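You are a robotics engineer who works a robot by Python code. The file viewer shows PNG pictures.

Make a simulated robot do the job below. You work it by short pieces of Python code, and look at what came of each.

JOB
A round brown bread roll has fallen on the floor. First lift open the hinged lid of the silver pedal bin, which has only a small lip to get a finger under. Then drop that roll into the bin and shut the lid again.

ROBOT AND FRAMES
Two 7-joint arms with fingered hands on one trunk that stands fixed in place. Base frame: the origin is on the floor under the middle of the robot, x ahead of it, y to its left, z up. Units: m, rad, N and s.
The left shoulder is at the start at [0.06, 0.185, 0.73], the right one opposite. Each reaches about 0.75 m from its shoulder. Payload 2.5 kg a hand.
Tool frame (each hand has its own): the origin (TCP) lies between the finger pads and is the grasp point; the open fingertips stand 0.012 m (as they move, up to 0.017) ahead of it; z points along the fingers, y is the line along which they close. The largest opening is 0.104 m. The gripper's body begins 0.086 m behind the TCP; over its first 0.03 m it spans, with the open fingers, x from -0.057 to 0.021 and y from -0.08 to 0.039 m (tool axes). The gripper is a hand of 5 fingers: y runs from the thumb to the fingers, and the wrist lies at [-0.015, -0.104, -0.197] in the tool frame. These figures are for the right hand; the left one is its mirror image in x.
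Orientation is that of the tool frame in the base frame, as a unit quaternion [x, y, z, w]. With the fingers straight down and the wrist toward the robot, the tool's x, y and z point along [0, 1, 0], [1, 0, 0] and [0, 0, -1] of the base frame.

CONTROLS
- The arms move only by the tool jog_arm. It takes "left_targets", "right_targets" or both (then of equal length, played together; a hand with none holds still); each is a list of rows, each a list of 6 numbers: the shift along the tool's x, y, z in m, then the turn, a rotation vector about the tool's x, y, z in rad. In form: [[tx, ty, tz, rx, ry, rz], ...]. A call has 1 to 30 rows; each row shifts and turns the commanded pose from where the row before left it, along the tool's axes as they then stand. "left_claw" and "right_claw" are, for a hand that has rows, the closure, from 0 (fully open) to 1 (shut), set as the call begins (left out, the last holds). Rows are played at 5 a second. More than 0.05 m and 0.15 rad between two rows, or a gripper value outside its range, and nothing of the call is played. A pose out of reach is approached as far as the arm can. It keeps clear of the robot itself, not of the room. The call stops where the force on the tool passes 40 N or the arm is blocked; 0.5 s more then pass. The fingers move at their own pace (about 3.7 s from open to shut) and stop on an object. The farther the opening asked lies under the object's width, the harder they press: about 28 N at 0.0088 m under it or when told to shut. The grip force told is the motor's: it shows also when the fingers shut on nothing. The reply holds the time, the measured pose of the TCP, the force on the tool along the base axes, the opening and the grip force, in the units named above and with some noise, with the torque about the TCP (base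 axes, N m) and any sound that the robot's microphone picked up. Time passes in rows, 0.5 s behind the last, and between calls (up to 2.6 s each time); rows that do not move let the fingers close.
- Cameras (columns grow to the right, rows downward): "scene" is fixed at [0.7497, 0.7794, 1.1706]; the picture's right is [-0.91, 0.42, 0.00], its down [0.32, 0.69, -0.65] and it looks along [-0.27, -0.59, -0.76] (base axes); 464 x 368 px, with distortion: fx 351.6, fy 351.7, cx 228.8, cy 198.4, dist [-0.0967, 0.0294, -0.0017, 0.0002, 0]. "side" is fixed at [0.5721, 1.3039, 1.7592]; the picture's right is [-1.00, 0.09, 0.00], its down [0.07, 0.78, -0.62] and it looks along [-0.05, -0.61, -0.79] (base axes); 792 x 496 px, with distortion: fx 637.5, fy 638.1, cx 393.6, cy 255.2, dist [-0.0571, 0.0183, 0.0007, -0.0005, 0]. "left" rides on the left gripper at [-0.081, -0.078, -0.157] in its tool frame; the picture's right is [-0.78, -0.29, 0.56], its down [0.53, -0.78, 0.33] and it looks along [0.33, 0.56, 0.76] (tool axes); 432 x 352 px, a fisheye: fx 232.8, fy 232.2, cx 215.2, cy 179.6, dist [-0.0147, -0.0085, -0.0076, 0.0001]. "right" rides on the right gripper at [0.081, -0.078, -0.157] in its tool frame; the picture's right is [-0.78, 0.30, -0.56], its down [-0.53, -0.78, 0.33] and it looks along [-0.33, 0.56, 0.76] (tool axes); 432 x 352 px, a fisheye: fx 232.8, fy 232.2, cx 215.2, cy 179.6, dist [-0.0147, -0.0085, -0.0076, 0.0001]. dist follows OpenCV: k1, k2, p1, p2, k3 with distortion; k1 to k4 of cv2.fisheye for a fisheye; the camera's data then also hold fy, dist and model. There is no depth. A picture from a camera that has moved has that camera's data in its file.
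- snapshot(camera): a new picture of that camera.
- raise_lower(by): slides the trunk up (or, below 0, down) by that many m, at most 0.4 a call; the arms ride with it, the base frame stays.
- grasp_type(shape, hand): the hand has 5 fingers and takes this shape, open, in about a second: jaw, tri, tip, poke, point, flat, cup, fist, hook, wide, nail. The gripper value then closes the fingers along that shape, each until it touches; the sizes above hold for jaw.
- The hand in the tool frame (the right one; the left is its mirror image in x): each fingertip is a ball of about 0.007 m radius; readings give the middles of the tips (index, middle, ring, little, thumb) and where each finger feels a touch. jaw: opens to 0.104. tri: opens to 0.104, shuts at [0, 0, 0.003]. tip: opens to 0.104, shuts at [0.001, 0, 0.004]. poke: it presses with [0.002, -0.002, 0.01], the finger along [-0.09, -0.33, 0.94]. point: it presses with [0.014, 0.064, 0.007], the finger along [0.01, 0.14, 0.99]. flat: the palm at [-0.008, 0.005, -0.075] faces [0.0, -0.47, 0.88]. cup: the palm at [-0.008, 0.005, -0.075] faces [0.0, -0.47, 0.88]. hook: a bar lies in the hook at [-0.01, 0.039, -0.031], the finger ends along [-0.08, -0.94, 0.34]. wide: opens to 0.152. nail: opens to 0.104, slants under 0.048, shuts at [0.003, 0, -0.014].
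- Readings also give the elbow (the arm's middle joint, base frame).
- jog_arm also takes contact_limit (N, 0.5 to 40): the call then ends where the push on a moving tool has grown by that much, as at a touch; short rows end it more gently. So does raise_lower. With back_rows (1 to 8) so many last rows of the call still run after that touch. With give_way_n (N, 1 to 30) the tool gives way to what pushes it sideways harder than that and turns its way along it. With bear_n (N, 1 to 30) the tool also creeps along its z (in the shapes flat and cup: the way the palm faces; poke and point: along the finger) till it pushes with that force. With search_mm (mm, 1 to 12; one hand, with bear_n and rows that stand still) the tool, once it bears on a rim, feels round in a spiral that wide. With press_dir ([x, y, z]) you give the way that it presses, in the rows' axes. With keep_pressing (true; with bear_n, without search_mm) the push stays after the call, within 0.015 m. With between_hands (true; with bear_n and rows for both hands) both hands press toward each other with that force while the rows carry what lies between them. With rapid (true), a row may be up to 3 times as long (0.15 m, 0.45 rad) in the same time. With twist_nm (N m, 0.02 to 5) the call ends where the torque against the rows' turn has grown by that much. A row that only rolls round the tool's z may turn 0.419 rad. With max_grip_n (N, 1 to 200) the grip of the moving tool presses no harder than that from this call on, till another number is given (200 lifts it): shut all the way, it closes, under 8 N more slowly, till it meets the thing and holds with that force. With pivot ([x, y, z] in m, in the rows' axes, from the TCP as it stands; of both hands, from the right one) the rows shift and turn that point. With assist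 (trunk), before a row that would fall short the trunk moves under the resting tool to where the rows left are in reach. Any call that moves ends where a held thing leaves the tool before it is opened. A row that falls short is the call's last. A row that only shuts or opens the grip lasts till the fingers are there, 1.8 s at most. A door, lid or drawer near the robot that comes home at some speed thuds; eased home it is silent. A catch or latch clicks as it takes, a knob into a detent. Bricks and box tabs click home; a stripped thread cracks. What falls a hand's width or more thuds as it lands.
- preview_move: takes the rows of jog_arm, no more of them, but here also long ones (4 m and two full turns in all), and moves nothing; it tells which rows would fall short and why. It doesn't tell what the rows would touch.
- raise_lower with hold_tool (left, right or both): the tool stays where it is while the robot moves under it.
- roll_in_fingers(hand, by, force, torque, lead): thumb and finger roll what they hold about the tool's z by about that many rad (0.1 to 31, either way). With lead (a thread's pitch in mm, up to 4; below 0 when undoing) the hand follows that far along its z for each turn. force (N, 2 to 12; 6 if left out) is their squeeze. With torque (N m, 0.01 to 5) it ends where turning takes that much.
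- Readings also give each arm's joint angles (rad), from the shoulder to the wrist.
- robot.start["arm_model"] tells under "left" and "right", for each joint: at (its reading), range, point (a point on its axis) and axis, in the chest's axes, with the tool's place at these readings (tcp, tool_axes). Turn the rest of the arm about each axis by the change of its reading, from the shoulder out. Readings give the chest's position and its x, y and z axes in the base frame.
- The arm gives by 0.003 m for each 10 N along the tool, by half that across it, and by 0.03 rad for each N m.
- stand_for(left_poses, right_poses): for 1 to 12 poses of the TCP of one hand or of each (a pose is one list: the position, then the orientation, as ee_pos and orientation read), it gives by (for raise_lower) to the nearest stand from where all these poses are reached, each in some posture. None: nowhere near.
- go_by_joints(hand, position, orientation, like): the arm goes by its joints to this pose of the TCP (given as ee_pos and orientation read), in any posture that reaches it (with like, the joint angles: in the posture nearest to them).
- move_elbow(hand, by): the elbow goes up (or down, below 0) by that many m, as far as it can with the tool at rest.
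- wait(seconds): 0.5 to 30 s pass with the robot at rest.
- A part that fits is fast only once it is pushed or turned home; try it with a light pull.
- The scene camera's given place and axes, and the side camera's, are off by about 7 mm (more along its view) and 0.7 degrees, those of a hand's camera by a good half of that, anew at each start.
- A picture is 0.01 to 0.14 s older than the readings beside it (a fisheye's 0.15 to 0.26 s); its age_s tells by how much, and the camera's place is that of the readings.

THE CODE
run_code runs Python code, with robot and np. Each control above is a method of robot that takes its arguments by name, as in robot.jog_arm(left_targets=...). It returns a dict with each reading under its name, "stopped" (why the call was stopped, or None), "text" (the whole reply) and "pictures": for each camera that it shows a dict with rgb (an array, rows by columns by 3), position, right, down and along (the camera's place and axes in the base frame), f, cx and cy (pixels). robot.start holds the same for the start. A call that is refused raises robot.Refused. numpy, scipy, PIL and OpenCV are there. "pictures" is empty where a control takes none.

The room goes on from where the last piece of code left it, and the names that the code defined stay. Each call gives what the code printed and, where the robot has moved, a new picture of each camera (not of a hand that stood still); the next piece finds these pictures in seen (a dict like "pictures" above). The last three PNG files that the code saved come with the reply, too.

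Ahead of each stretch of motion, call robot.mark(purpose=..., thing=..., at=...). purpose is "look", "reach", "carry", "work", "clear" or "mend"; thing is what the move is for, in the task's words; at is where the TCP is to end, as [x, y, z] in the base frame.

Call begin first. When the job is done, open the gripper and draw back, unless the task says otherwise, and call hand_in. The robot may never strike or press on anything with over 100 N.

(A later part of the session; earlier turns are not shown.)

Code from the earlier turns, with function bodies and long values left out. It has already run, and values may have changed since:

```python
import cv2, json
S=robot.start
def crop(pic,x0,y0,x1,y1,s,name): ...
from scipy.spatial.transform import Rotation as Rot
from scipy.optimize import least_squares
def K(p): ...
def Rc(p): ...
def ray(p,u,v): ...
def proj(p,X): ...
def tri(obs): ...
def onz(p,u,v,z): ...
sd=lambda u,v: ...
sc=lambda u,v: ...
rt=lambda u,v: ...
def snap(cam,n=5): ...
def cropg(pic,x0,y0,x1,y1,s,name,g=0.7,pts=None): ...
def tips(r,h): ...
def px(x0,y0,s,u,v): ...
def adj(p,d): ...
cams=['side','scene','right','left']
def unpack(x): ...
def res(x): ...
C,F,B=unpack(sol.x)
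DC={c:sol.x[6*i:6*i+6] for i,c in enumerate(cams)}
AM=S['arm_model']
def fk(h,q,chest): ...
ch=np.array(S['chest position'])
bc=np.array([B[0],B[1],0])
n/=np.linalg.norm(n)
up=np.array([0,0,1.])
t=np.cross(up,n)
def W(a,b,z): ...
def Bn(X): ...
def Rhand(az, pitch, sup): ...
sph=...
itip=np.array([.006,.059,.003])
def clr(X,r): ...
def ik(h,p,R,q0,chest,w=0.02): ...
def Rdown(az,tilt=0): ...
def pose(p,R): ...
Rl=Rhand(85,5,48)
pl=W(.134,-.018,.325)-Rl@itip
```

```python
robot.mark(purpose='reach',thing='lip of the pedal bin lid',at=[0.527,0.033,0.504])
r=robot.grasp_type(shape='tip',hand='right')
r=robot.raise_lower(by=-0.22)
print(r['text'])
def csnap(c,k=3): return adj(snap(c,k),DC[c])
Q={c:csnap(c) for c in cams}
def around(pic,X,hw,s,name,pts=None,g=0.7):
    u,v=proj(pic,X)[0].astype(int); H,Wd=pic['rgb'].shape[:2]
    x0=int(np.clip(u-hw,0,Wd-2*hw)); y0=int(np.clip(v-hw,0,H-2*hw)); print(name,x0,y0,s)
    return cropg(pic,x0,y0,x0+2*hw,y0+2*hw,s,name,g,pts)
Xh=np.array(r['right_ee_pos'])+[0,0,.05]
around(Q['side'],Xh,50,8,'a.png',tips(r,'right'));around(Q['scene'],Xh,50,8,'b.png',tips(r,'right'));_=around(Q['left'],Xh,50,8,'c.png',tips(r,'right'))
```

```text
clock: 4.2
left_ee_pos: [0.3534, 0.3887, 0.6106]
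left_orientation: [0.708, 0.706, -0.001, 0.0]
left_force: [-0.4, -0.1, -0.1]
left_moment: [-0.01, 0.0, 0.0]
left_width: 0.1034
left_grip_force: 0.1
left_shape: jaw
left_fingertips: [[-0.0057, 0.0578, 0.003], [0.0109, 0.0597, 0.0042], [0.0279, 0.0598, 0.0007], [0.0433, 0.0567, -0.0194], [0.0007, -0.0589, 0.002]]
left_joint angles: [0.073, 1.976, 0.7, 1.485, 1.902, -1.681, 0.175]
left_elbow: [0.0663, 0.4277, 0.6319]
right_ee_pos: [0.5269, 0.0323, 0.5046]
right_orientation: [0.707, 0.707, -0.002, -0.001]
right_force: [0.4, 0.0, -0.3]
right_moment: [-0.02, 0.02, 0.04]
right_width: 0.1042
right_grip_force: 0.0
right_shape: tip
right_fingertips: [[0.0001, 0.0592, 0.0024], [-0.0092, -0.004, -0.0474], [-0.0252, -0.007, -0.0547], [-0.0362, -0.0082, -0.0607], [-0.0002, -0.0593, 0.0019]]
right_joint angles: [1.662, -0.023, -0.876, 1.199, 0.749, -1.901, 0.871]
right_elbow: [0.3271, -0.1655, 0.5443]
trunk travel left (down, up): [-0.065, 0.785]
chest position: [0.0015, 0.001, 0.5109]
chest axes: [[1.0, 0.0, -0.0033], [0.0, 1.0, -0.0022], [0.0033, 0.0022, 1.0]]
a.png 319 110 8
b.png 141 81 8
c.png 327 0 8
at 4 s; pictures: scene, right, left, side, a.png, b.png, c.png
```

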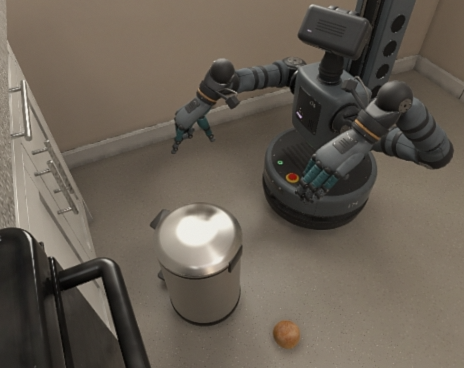

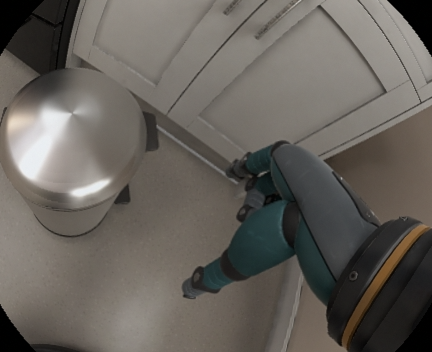

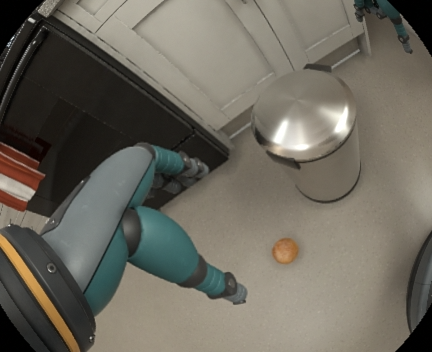

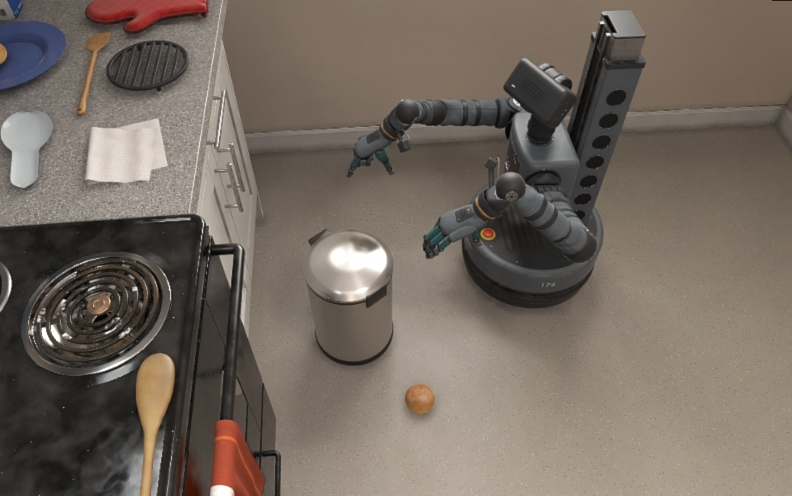

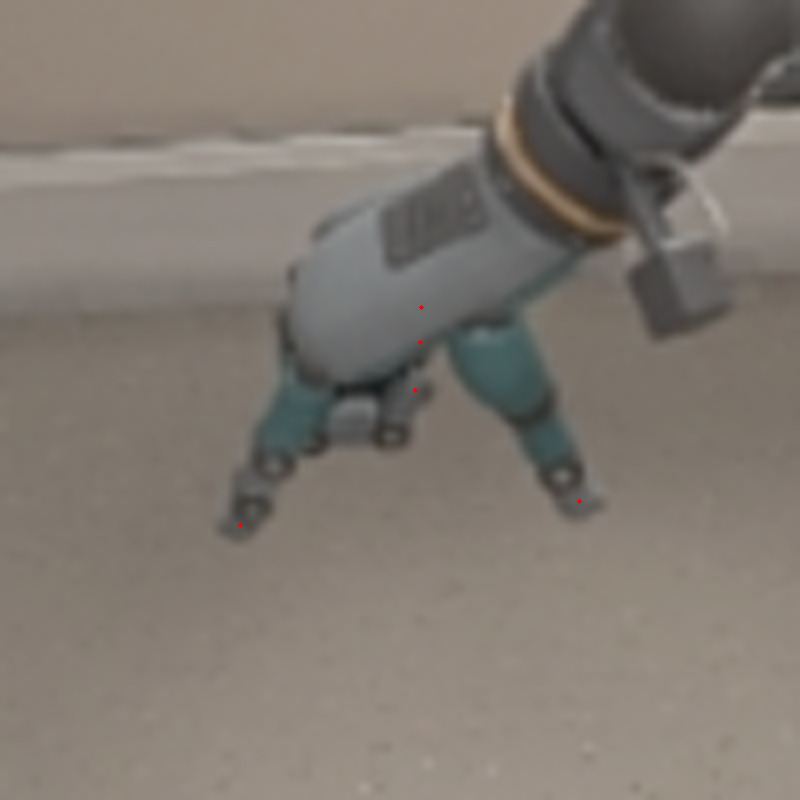

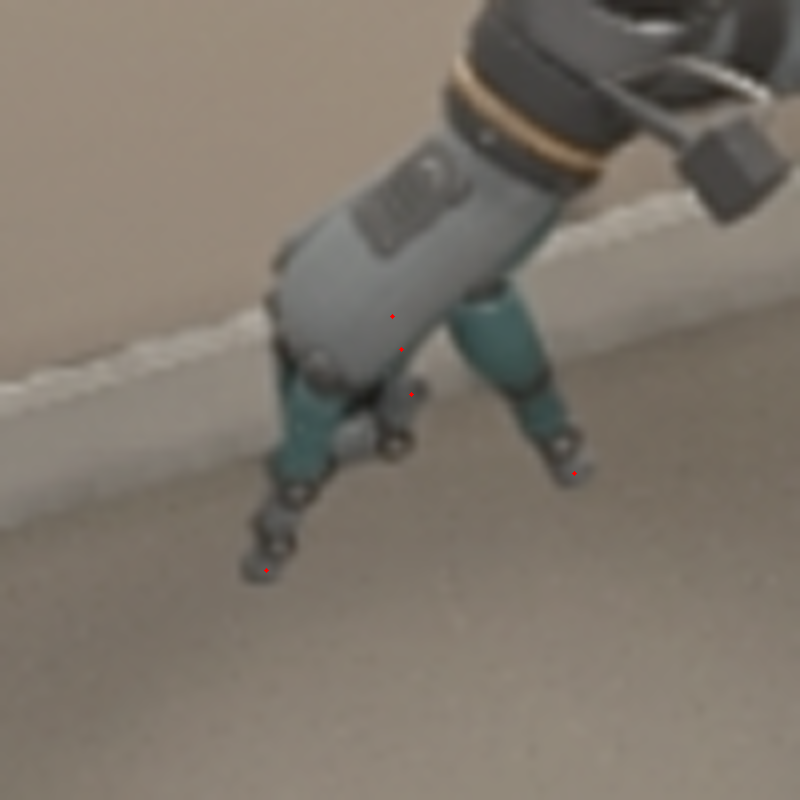

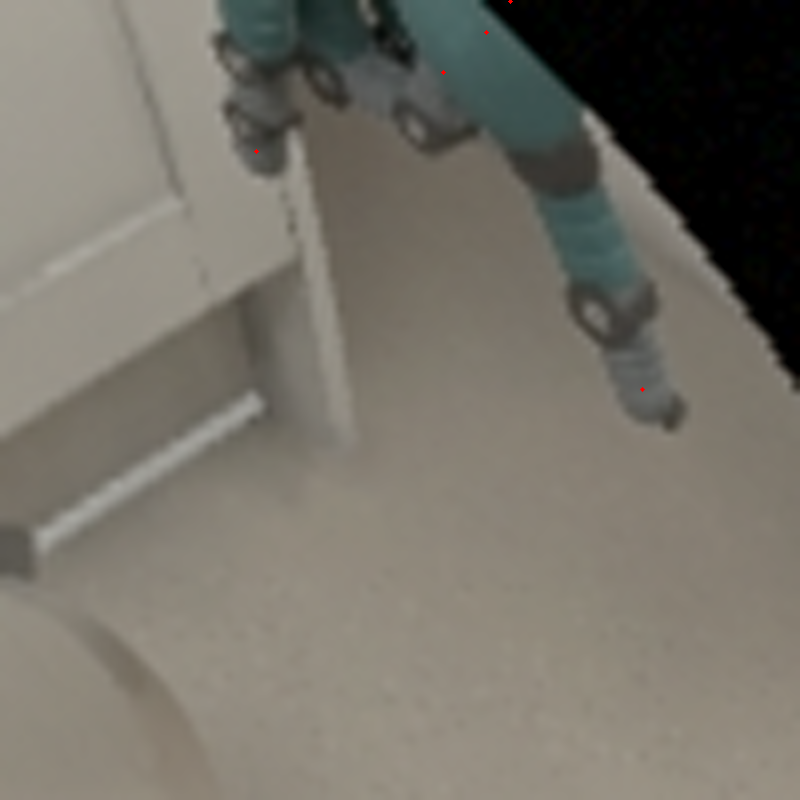

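```python
from scipy.spatial.transform import Slerp, RotationSpline
from scipy.interpolate import CubicSpline
itip=np.array([0.0001,0.0592,0.0024])
def cur(h): return np.array(r[h+'_ee_pos']),Rot.from_quat(r[h+'_orientation']).as_matrix()
def rows_from(p0,R0,poses):
    rows=[]
    for p,R in poses:
        rows.append([float(v) for v in np.r_[R0.T@(p-p0),Rot.from_matrix(R0.T@R).as_rotvec()]]); p0,R0=p,R
    return rows
def ease(N,a=0.25):
    v=np.minimum(1,np.minimum(np.arange(N)+.7,N-np.arange(N)-.3)/max(1,a*N)); return np.cumsum(v)/v.sum()
def path(wps,N=None,v=.03,w=.11):
    ps=np.array([p for p,R in wps]); Rs=Rot.from_matrix([R for p,R in wps])
    d=np.maximum(np.linalg.norm(np.diff(ps,axis=0),axis=1)/v,(Rs[:-1].inv()*Rs[1:]).magnitude()/w)+1e-6
    s=np.r_[0,np.cumsum(d)]
    if N is None: N=max(2,int(np.ceil(s[-1]*1.25)))
    u=np.minimum(ease(N)*s[-1],s[-1])
    cs=CubicSpline(s,ps,bc_type='natural'); sl=Slerp(s,Rs)
    return [(cs(a),sl(a).as_matrix()) for a in u]
def mx(rows): a=np.array(rows); return len(a),np.linalg.norm(a[:,:3],axis=1).max().round(3),np.linalg.norm(a[:,3:],axis=1).max().round(3)
def sim(h,poses,every=3):
    q=np.array(r[h+'_joint angles']); c=np.array(r['chest position'])
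    for i,(p,R) in enumerate(poses):
        q,e1,e2=ik(h,p,R,q,c)
        if i%every==0 or i==len(poses)-1:
            pp=fk(h,q,c)[2]; print(i,q.round(2),round(e1,3),'tcp',Bn(p).round(3),'wr',Bn(pp[5]).round(2),'el',Bn(pp[3]).round(2))
Rl=Rhand(83,5,46); ppre=W(.165,-.04,.325)-Rl@itip
pR=path([cur('right'),(ppre,Rl)],N=20)
Rg=Rdown(30); pL=path([cur('left'),(np.array([.413,.483,.17]),Rg)],N=20)
rR=rows_from(*cur('right'),pR); rL=rows_from(*cur('left'),pL); print(mx(rR),mx(rL))
sph={'idx':(0,.059,.0024,.008),'iPIP':(.008,.046,-.035,.009),'mPIP':(-.010,.035,-.03,.009),'mDIP':(-.010,.005,-.03,.009),'rPIP':(-.027,.03,-.035,.009),'rDIP':(-.026,.003,-.037,.009),'lPIP':(-.043,.025,-.045,.009),'lDIP':(-.04,.003,-.046,.009),'lMCP':(-.046,.025,-.083,.012),'thumb':(0,-.06,.002,.009),'th2':(0,-.04,-.05,.013),'palm':(-.045,-.03,-.11,.015),'cam':(.081,-.078,-.157,.025)}
print([round(min(float(clr(p+R@v[:3],v[3])) for v in sph.values()),3) for p,R in pR])
sim('right',pR);sim('left',pL)
print(robot.preview_move(left_targets=rL,right_targets=rR)['text'])
_=around(Q['right'],W(.13,0,.35),40,10,'a.png',[F['lipA'],F['lipB']]+[W(.124*np.cos(a),.124*np.sin(a),.341) for a in np.arange(0,6.28,.2)])
_=around(Q['left'],W(0,0,.35),65,7,'b.png',list(F.values())+[W(.124*np.cos(a),.124*np.sin(a),.341) for a in np.arange(0,6.28,.2)])
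_=around(Q['left'],F['roll'],25,12,'c.png',[F['roll']+[.0445*np.cos(a),.0445*np.sin(a),0] for a in np.arange(0,6.28,.3)])
```

```text
(20, np.float64(0.011), np.float64(0.12)) (20, np.float64(0.03), np.float64(0.034))
[0.136, 0.133, 0.128, 0.12, 0.111, 0.101, 0.091, 0.082, 0.073, 0.065, 0.058, 0.053, 0.049, 0.046, 0.044, 0.041, 0.039, 0.038, 0.037, 0.037]
0 [ 1.65 -0.03 -0.88  1.17  0.75 -1.88  0.87] 0.0 tcp [ 0.112 -0.178  0.503] wr [ 0.06 -0.27  0.7 ] el [ 0.15 -0.46  0.55]
3 [ 1.58 -0.01 -0.8   1.16  0.77 -1.83  0.97] 0.0 tcp [ 0.115 -0.167  0.489] wr [ 0.09 -0.27  0.69] el [ 0.16 -0.46  0.53]
6 [ 1.44  0.04 -0.67  1.16  0.8  -1.7   1.12] 0.0 tcp [ 0.12  -0.147  0.463] wr [ 0.15 -0.27  0.65] el [ 0.17 -0.47  0.49]
9 [ 1.27  0.06 -0.54  1.16  0.84 -1.55  1.27] 0.0 tcp [ 0.126 -0.127  0.436] wr [ 0.19 -0.27  0.6 ] el [ 0.17 -0.48  0.45]
12 [ 1.1   0.06 -0.41  1.15  0.89 -1.36  1.37] 0.0 tcp [ 0.132 -0.106  0.409] wr [ 0.22 -0.27  0.53] el [ 0.16 -0.49  0.4 ]
15 [ 0.95  0.01 -0.29  1.09  0.95 -1.15  1.42] 0.0 tcp [ 0.138 -0.086  0.383] wr [ 0.23 -0.27  0.46] el [ 0.14 -0.5   0.37]
18 [ 0.88 -0.03 -0.22  1.03  1.   -1.03  1.42] 0.0 tcp [ 0.141 -0.075  0.368] wr [ 0.23 -0.27  0.42] el [ 0.13 -0.5   0.35]
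19 [ 0.87 -0.04 -0.22  1.02  1.01 -1.02  1.42] 0.0 tcp [ 0.141 -0.074  0.367] wr [ 0.23 -0.27  0.41] el [ 0.13 -0.5   0.35]
0 [ 0.07  1.96  0.69  1.49  1.89 -1.67  0.17] 0.0 tcp [-0.279 -0.108  0.607] wr [-0.35 -0.18  0.8 ] el [-0.48 -0.32  0.63]
3 [ 0.11  1.81  0.64  1.65  1.75 -1.65  0.26] 0.0 tcp [-0.283 -0.097  0.56 ] wr [-0.35 -0.18  0.76] el [-0.49 -0.31  0.59]
6 [ 0.1   1.5   0.61  1.84  1.44 -1.68  0.35] 0.0 tcp [-0.291 -0.077  0.476] wr [-0.35 -0.16  0.67] el [-0.5  -0.29  0.51]
9 [-0.03  1.25  0.62  1.92  1.16 -1.62  0.36] 0.0 tcp [-0.299 -0.057  0.39 ] wr [-0.35 -0.15  0.59] el [-0.49 -0.3   0.44]
12 [-0.14  1.08  0.53  1.89  0.93 -1.44  0.38] 0.0 tcp [-0.307 -0.037  0.304] wr [-0.35 -0.13  0.5 ] el [-0.48 -0.32  0.39]
15 [-0.14  0.96  0.35  1.75  0.74 -1.24  0.43] 0.0 tcp [-0.315 -0.017  0.22 ] wr [-0.35 -0.12  0.42] el [-0.47 -0.33  0.36]
18 [-0.09  0.89  0.26  1.63  0.64 -1.13  0.44] 0.0 tcp [-0.319 -0.006  0.174] wr [-0.35 -0.11  0.37] el [-0.46 -0.34  0.35]
19 [-0.09  0.89  0.25  1.62  0.63 -1.12  0.44] 0.0 tcp [-0.32  -0.005  0.17 ] wr [-0.35 -0.11  0.37] el [-0.46 -0.34  0.34]
every row is in reach
left fingertips at the last pose, as now bent (base frame): [[0.466, 0.507, 0.167], [0.459, 0.523, 0.166], [0.451, 0.538, 0.17], [0.441, 0.549, 0.189], [0.362, 0.454, 0.167]]
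right fingertips at the last pose, as now bent (base frame): [[0.67, 0.07, 0.327], [0.615, 0.024, 0.361], [0.601, 0.019, 0.351], [0.591, 0.014, 0.343], [0.588, 0.072, 0.411]]
a.png 109 91 10
b.png 235 43 7
c.png 259 226 12
at 4 s; pictures: scene, side, a.png, b.png, c.png
```

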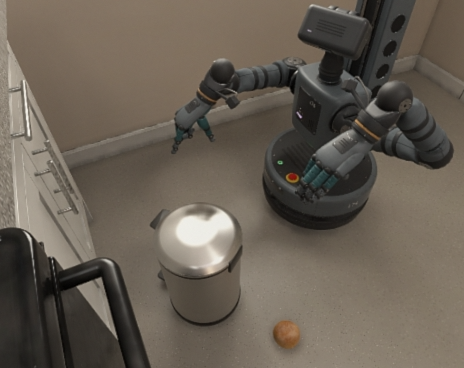

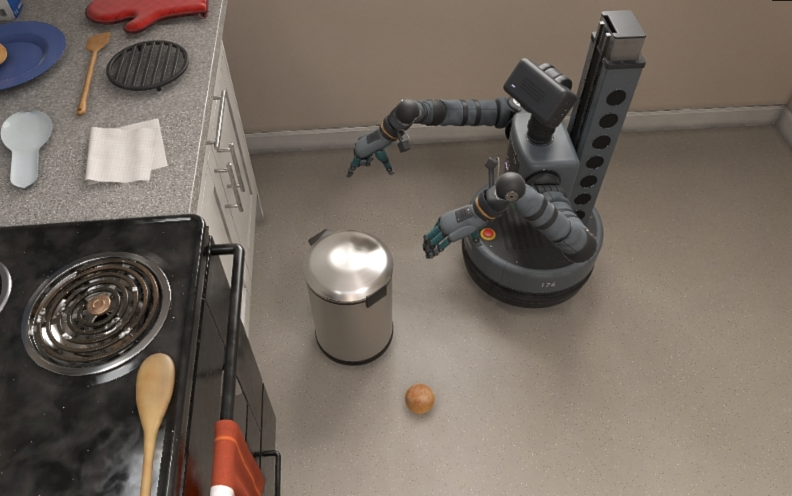

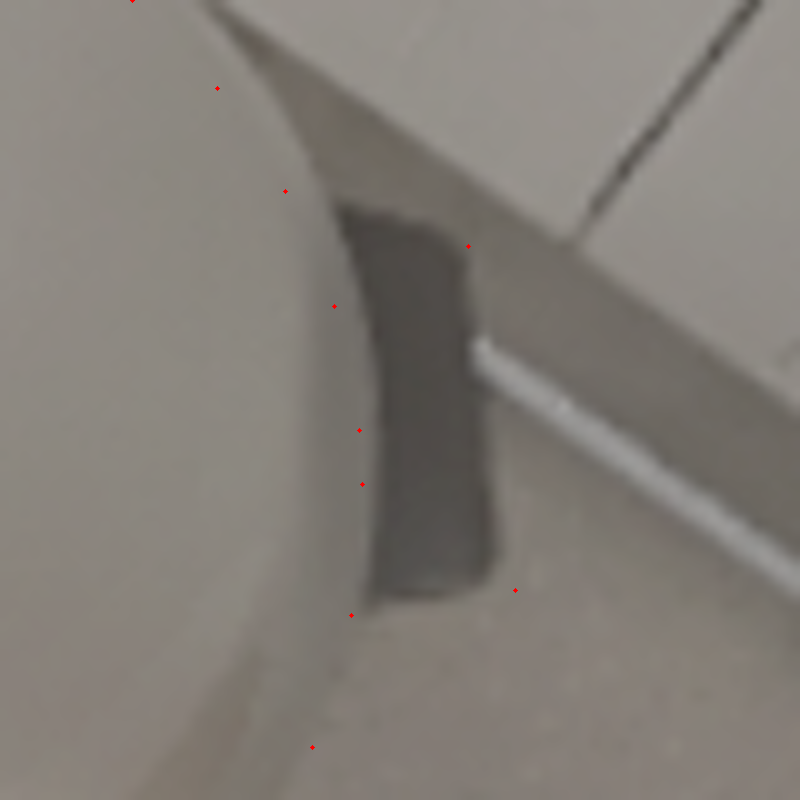

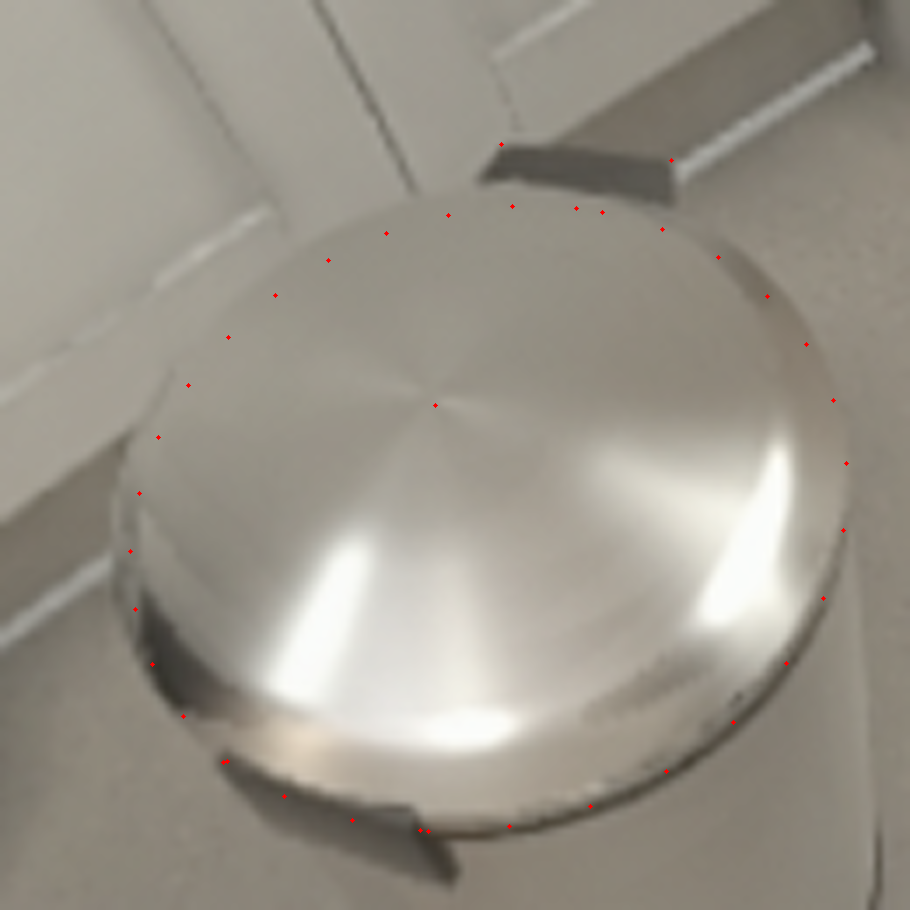

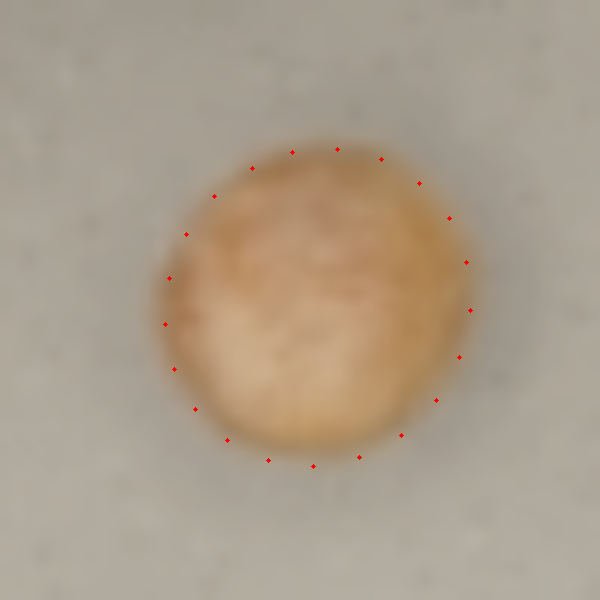

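```python
Q1=Q
def brief(r,hs=('left','right')):
    print('stopped',r['stopped'])
    for l in r['text'].split('\n'):
        if (l.startswith('left') and 'left' not in hs) or (l.startswith('right') and 'right' not in hs) or l.startswith('chest axes'): continue
        print(l)
    for h in hs: print(h,'tcp',Bn(r[h+'_ee_pos']),'index',Bn(tips(r,h)[0]),'thumb',Bn(tips(r,h)[4]))
robot.mark(purpose='reach',thing='lip of the pedal bin lid',at=[float(v) for v in ppre])
r=robot.jog_arm(left_targets=rL,right_targets=rR)
brief(r)
Q={c:csnap(c) for c in cams}
ring=lambda rad,z:[W(rad*np.cos(a),rad*np.sin(a),z) for a in np.arange(0,6.28,.15)]
_=around(Q['right'],W(.13,0,.35),60,8,'a.png',[F['lipA'],F['lipB'],tips(r,'right')[0]]+ring(.124,.341))
_=around(Q['left'],F['roll'],60,7,'c.png',[F['roll']+[.0445*np.cos(a),.0445*np.sin(a),0] for a in np.arange(0,6.28,.3)])
```

```text
stopped None
clock: 9.2
left_ee_pos: [0.4139, 0.4823, 0.1699]
left_orientation: [0.502, 0.865, 0.0, 0.002]
left_force: [0.9, -0.2, -0.4]
left_moment: [0.04, -0.04, -0.03]
left_width: 0.1036
left_grip_force: 0.1
left_shape: jaw
left_fingertips: [[-0.0057, 0.0578, 0.003], [0.0109, 0.0597, 0.0042], [0.0279, 0.0598, 0.0007], [0.0433, 0.0567, -0.0194], [0.0007, -0.0589, 0.002]]
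left_joint angles: [-0.079, 0.85, 0.295, 1.63, 0.611, -1.147, 0.403]
left_elbow: [0.0665, 0.3921, 0.3339]
right_ee_pos: [0.6302, 0.0696, 0.3658]
right_orientation: [-0.64, -0.215, -0.319, 0.665]
right_force: [-0.6, -0.8, 0.0]
right_moment: [0.01, -0.04, 0.02]
right_width: 0.1042
right_grip_force: 0.0
right_shape: tip
right_fingertips: [[0.0001, 0.0592, 0.0024], [-0.0092, -0.004, -0.0474], [-0.0252, -0.007, -0.0547], [-0.0362, -0.0082, -0.0607], [-0.0002, -0.0593, 0.0019]]
right_joint angles: [0.932, 0.126, -0.529, 1.047, 1.264, -0.859, 1.518]
right_elbow: [0.2848, -0.2088, 0.3629]
left joints allow a turn about the tool's z of: [1.571, -2.094]
right joints allow a turn about the tool's z of: [0.524, -0.524]
trunk travel left (down, up): [-0.065, 0.785]
chest position: [0.0016, 0.0008, 0.5106]
left tcp [-0.3186 -0.0047  0.1699] index [-0.3064  0.0521  0.167 ] thumb [-0.3259 -0.0631  0.1678]
right tcp [ 0.1422 -0.074   0.3658] index [ 0.1661 -0.0397  0.3238] thumb [ 0.1151 -0.1055  0.4082]
a.png 128 127 8
c.png 214 178 7
at 9 s; pictures: scene, right, left, side, a.png, c.png
```

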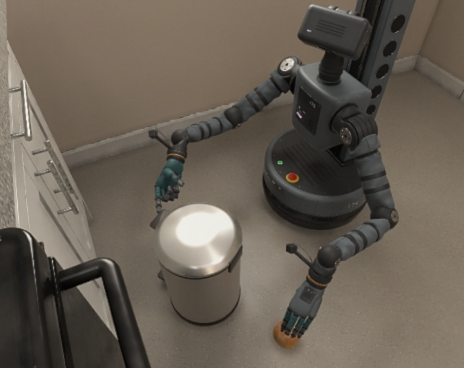

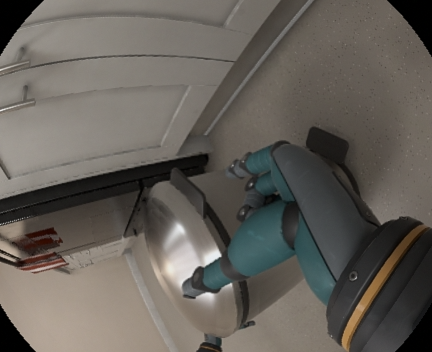

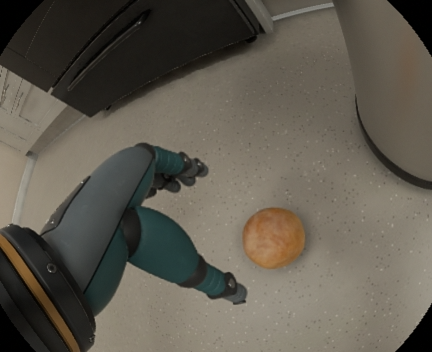

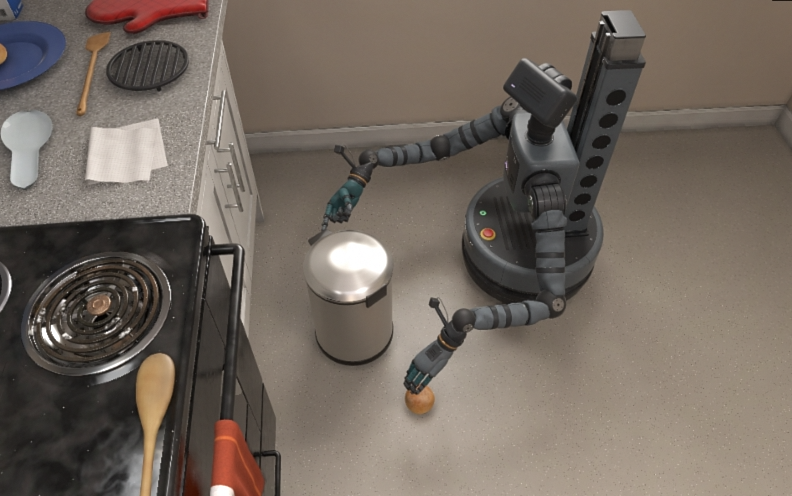

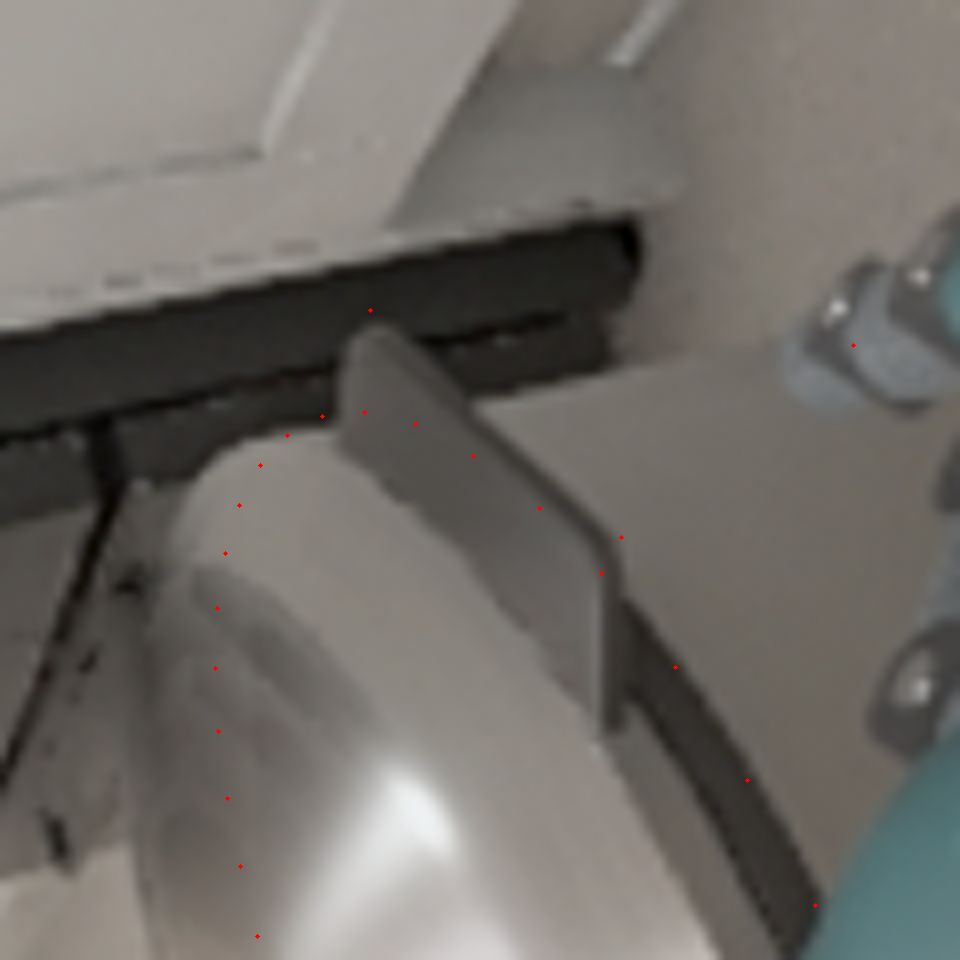

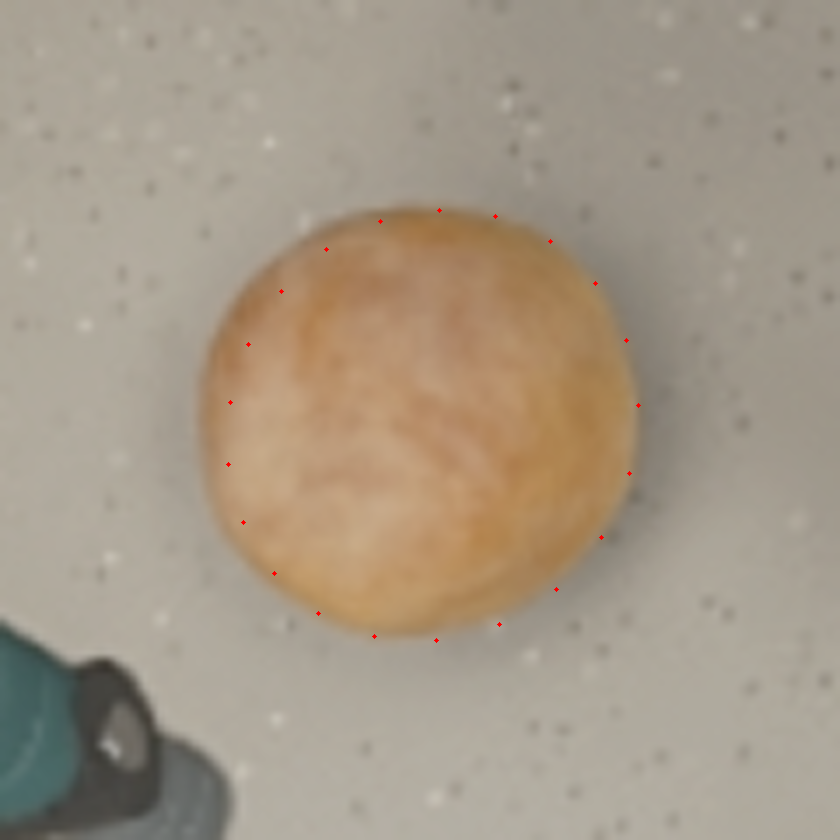

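```python
Q2=Q
Hg=W(-.124,0,.348)
def Rlid(th): return Rot.from_rotvec(-t*np.radians(th)).as_matrix()
def L2W(th,a,b,z): return Hg+Rlid(th)@(W(a,b,z)-Hg)
def W2L(th,X): return Bn(Hg+Rlid(th).T@(np.array(X)-Hg))
print(Bn(L2W(90,.134,0,.343)))
prof=np.array([[0,.382],[.06,.379],[.108,.371],[.124,.356],[.124,.348],[0,.348]],np.float32)
def lidclr(th,X,rad):
    b=W2L(th,X); d=-cv2.pointPolygonTest(prof*1000,(float(np.hypot(b[0],b[1])*1000),float(b[2]*1000)),True)/1000
    e=np.abs(b-[.13,0,.352])-[.013,.034,.002]; d2=np.linalg.norm(np.maximum(e,0))+min(e.max(),0)
    return min(d,d2)-rad
hw=.0345; it2=np.array([0,hw,.004]); th2=np.array([0,-hw,.003])
sp2=dict(sph); sp2.pop('idx'); sp2['iPIP']=(.008,.04,-.033,.008); sp2['thumb']=(*th2,.008); sp2['th2']=(0,-.035,-.045,.013)
sh=np.array([.06,-.185,.51])
def handpose(th,loc,dv):
    R=Rlid(th)@Rot.from_rotvec(dv[0]*n+dv[1]*t+dv[2]*up).as_matrix()@Rl; return L2W(th,*loc)-R@it2,R
def report(th,p,R):
    w=p+R@[-.015,-.104,-.197]; tb=W2L(th,p+R@th2)
    print(round(th),'reach %.3f'%np.linalg.norm(w-sh),'thumb r %.3f'%np.hypot(*tb[:2]),{k:round(float(lidclr(th,p+R@v[:3],v[3])),3) for k,v in sp2.items() if k in('iPIP','mPIP','mDIP','rDIP','lDIP','thumb','th2')})
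for th in [0,20,40,60,80,90,100,110,120]:
    loc=(.134,-.018,.343) if th==0 else (.120,-.018,.341)
    def f(dv):
        p,R=handpose(th,loc,dv); w=p+R@[-.015,-.104,-.197]; tb=W2L(th,p+R@th2)
        return np.r_[dv*.02,max(0,np.linalg.norm(w-sh)-.485)*3,max(0,np.hypot(*tb[:2])-.112)*(th>0),[max(0,(.008 if k!='iPIP' else 0)-lidclr(th,p+R@v[:3],v[3]))*3 for k,v in sp2.items()]]
    s=least_squares(f,np.zeros(3)); print(np.degrees(s.x).round(0),end=' '); report(th,*handpose(th,loc,s.x))
```

```text
[-0.119  0.     0.606]
[ 1. -1. -5.] 0 reach 0.485 thumb r 0.115 {'iPIP': 0.017, 'mPIP': 0.014, 'mDIP': 0.017, 'rDIP': 0.019, 'lDIP': 0.027, 'thumb': 0.013, 'th2': 0.035}
[0. 0. 0.] 20 reach 0.469 thumb r 0.107 {'iPIP': 0.007, 'mPIP': 0.014, 'mDIP': 0.008, 'rDIP': 0.012, 'lDIP': 0.022, 'thumb': 0.011, 'th2': 0.03}
[0. 0. 0.] 40 reach 0.461 thumb r 0.107 {'iPIP': 0.007, 'mPIP': 0.014, 'mDIP': 0.008, 'rDIP': 0.012, 'lDIP': 0.022, 'thumb': 0.011, 'th2': 0.03}
[0. 0. 0.] 60 reach 0.471 thumb r 0.107 {'iPIP': 0.007, 'mPIP': 0.014, 'mDIP': 0.008, 'rDIP': 0.012, 'lDIP': 0.022, 'thumb': 0.011, 'th2': 0.03}
[ 3.  0. -2.] 80 reach 0.485 thumb r 0.107 {'iPIP': 0.008, 'mPIP': 0.015, 'mDIP': 0.007, 'rDIP': 0.011, 'lDIP': 0.022, 'thumb': 0.009, 'th2': 0.027}
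[ 7.  0. -6.] 90 reach 0.485 thumb r 0.105 {'iPIP': 0.009, 'mPIP': 0.017, 'mDIP': 0.005, 'rDIP': 0.01, 'lDIP': 0.022, 'thumb': 0.006, 'th2': 0.022}
[ 11.   1. -10.] 100 reach 0.485 thumb r 0.103 {'iPIP': 0.01, 'mPIP': 0.019, 'mDIP': 0.003, 'rDIP': 0.011, 'lDIP': 0.024, 'thumb': 0.003, 'th2': 0.016}
[ 16.   1. -15.] 110 reach 0.486 thumb r 0.101 {'iPIP': 0.012, 'mPIP': 0.021, 'mDIP': 0.002, 'rDIP': 0.013, 'lDIP': 0.027, 'thumb': -0.001, 'th2': 0.01}
[ 22.   1. -19.] 120 reach 0.486 thumb r 0.099 {'iPIP': 0.014, 'mPIP': 0.022, 'mDIP': 0.005, 'rDIP': 0.019, 'lDIP': 0.033, 'thumb': -0.006, 'th2': 0.004}
at 9 s; pictures: none, as the robot has not moved
```

```python
hw=.0372; it2=np.array([0,hw,.004]); th2=np.array([0,-hw,.003]); sp2['thumb']=(*th2,.008)
R0=Rhand(81,5,46); p0=W(.135,-.018,.336)-R0@it2
pR=path([cur('right'),(p0,R0)],N=8); rR=rows_from(*cur('right'),pR)
print(Bn(p0),robot.preview_move(right_targets=rR)['text'])
robot.mark(purpose='reach',thing='lip of the pedal bin lid',at=[float(v) for v in p0])
r=robot.jog_arm(right_targets=rR,right_claw=0.42,contact_limit=4)
brief(r,['right'])
Q['right']=csnap('right')
_=around(Q['right'],W(.13,0,.35),60,8,'a.png',[F['lipA'],F['lipB'],tips(r,'right')[0]]+ring(.124,.341))
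```

```text
[ 0.1211 -0.0407  0.3623] every row is in reach
right fingertips at the last pose, as now bent (base frame): [[0.685, 0.105, 0.323], [0.628, 0.061, 0.357], [0.613, 0.056, 0.348], [0.604, 0.052, 0.34], [0.603, 0.111, 0.408]]
stopped None
clock: 12.1
right_ee_pos: [0.6444, 0.1053, 0.3652]
right_orientation: [-0.645, -0.206, -0.328, 0.659]
right_force: [0.6, 0.4, -0.5]
right_moment: [-0.04, -0.03, 0.03]
right_width: 0.0619
right_grip_force: 0.1
right_shape: tip
right_fingertips: [[-0.0009, 0.0374, 0.0038], [-0.0092, -0.004, -0.0474], [-0.0252, -0.007, -0.0547], [-0.0362, -0.0082, -0.0607], [0.0004, -0.038, 0.0032]]
right_joint angles: [0.991, 0.014, -0.557, 0.904, 1.199, -0.777, 1.538]
right_elbow: [0.2982, -0.1775, 0.3767]
right joints allow a turn about the tool's z of: [0.524, -0.524]
trunk travel left (down, up): [-0.065, 0.785]
chest position: [0.0016, 0.0009, 0.5106]
right tcp [ 0.1218 -0.0415  0.3652] index [ 0.1355 -0.0192  0.3382] thumb [ 0.1027 -0.0594  0.3929]
a.png 143 127 8
at 12 s; pictures: scene, right, side, a.png
```

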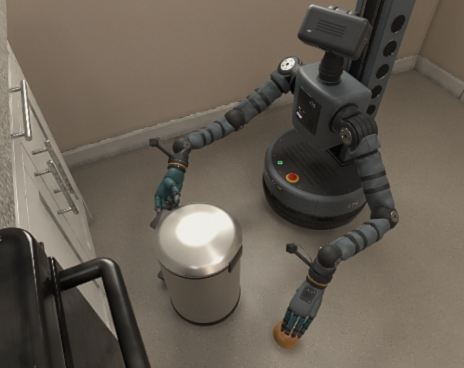

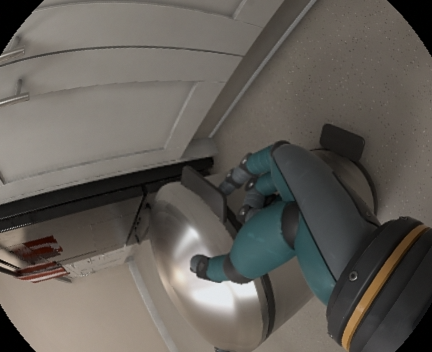

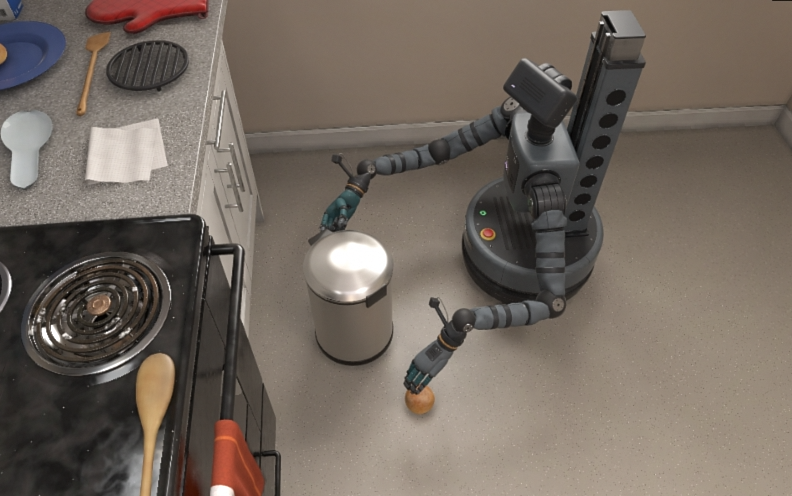

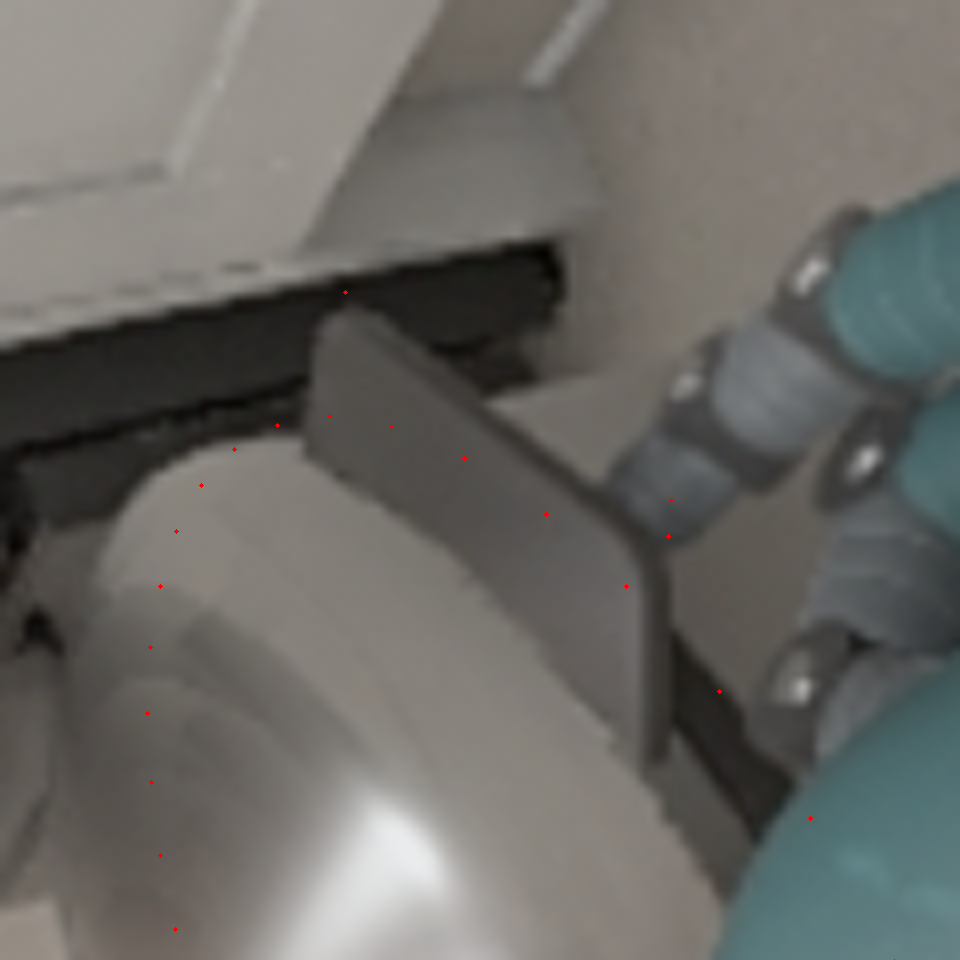

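```python
it2=np.array(r['right_fingertips'][0]); th2=np.array(r['right_fingertips'][4]); sp2['thumb']=(*th2,.008)
def arcpose(th,dn=0,dz=0):
    a=np.interp(th,[0,4,22],[.134,.133,.121]); z=np.interp(th,[0,22],[.343,.341])
    dv=np.radians([np.interp(th,[55,80,100,120],[0,3,9,17]),0,np.interp(th,[0,20,55,80,100,120],[-2,0,0,-2,-8,-15])])
    return handpose(th,(a+dn,-.018,z+dz),dv)
pR=[arcpose(a) for a in [0,1.5,3.5,6,9,12,15,18,21,24,27,30]]; rR=rows_from(*cur('right'),pR); print(mx(rR))
robot.mark(purpose='work',thing='lid of the pedal bin',at=[float(v) for v in pR[-1][0]])
r=robot.jog_arm(right_targets=rR,contact_limit=12)
brief(r,['right'])
def lidpts(th): return [L2W(th,.124*np.cos(a),.124*np.sin(a),.349) for a in np.arange(0,6.28,.15)]+[L2W(th,.143,s*.0335-.001,.353) for s in (1,-1)]
def look(th,cs=('right','side','scene')):
    for c,nm in zip(cs,'abc'):
        Q[c]=csnap(c)
        if c=='right': around(Q[c],L2W(th,.12,0,.35),100,5,nm+'.png',lidpts(th)+ring(.124,.341))
        else: around(Q[c],W(-.02,0,.33),95,5,nm+'.png',lidpts(th)+ring(.124,.341)+ring(.1253,0))
look(30)
```

```text
(12, np.float64(0.013), np.float64(0.053))
stopped None
clock: 17.8
right_ee_pos: [0.6124, 0.1493, 0.4821]
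right_orientation: [0.712, 0.371, 0.358, -0.478]
right_force: [-0.8, -1.0, 0.0]
right_moment: [0.0, 0.02, -0.04]
right_width: 0.0603
right_grip_force: 0.1
right_shape: tip
right_fingertips: [[-0.0005, 0.0358, 0.0037], [-0.0092, -0.004, -0.0474], [-0.0252, -0.007, -0.0547], [-0.0362, -0.0082, -0.0607], [0.0004, -0.038, 0.0032]]
right_touch: [[0.0022, 0.0308, 0.0046], -, -, -, -]
right_joint angles: [1.281, 0.002, -0.773, 1.175, 0.785, -1.049, 1.864]
right_elbow: [0.3249, -0.1694, 0.4461]
right joints allow a turn about the tool's z of: [0.698, -1.745]
trunk travel left (down, up): [-0.065, 0.785]
chest position: [0.0017, 0.0011, 0.5112]
right tcp [ 0.0674 -0.0413  0.4821] index [ 0.091  -0.0196  0.4658] thumb [ 0.0375 -0.0595  0.4973]
a.png 108 83 5
b.png 257 178 5
c.png 108 148 5
at 18 s; pictures: scene, right, side, a.png, b.png, c.png
```

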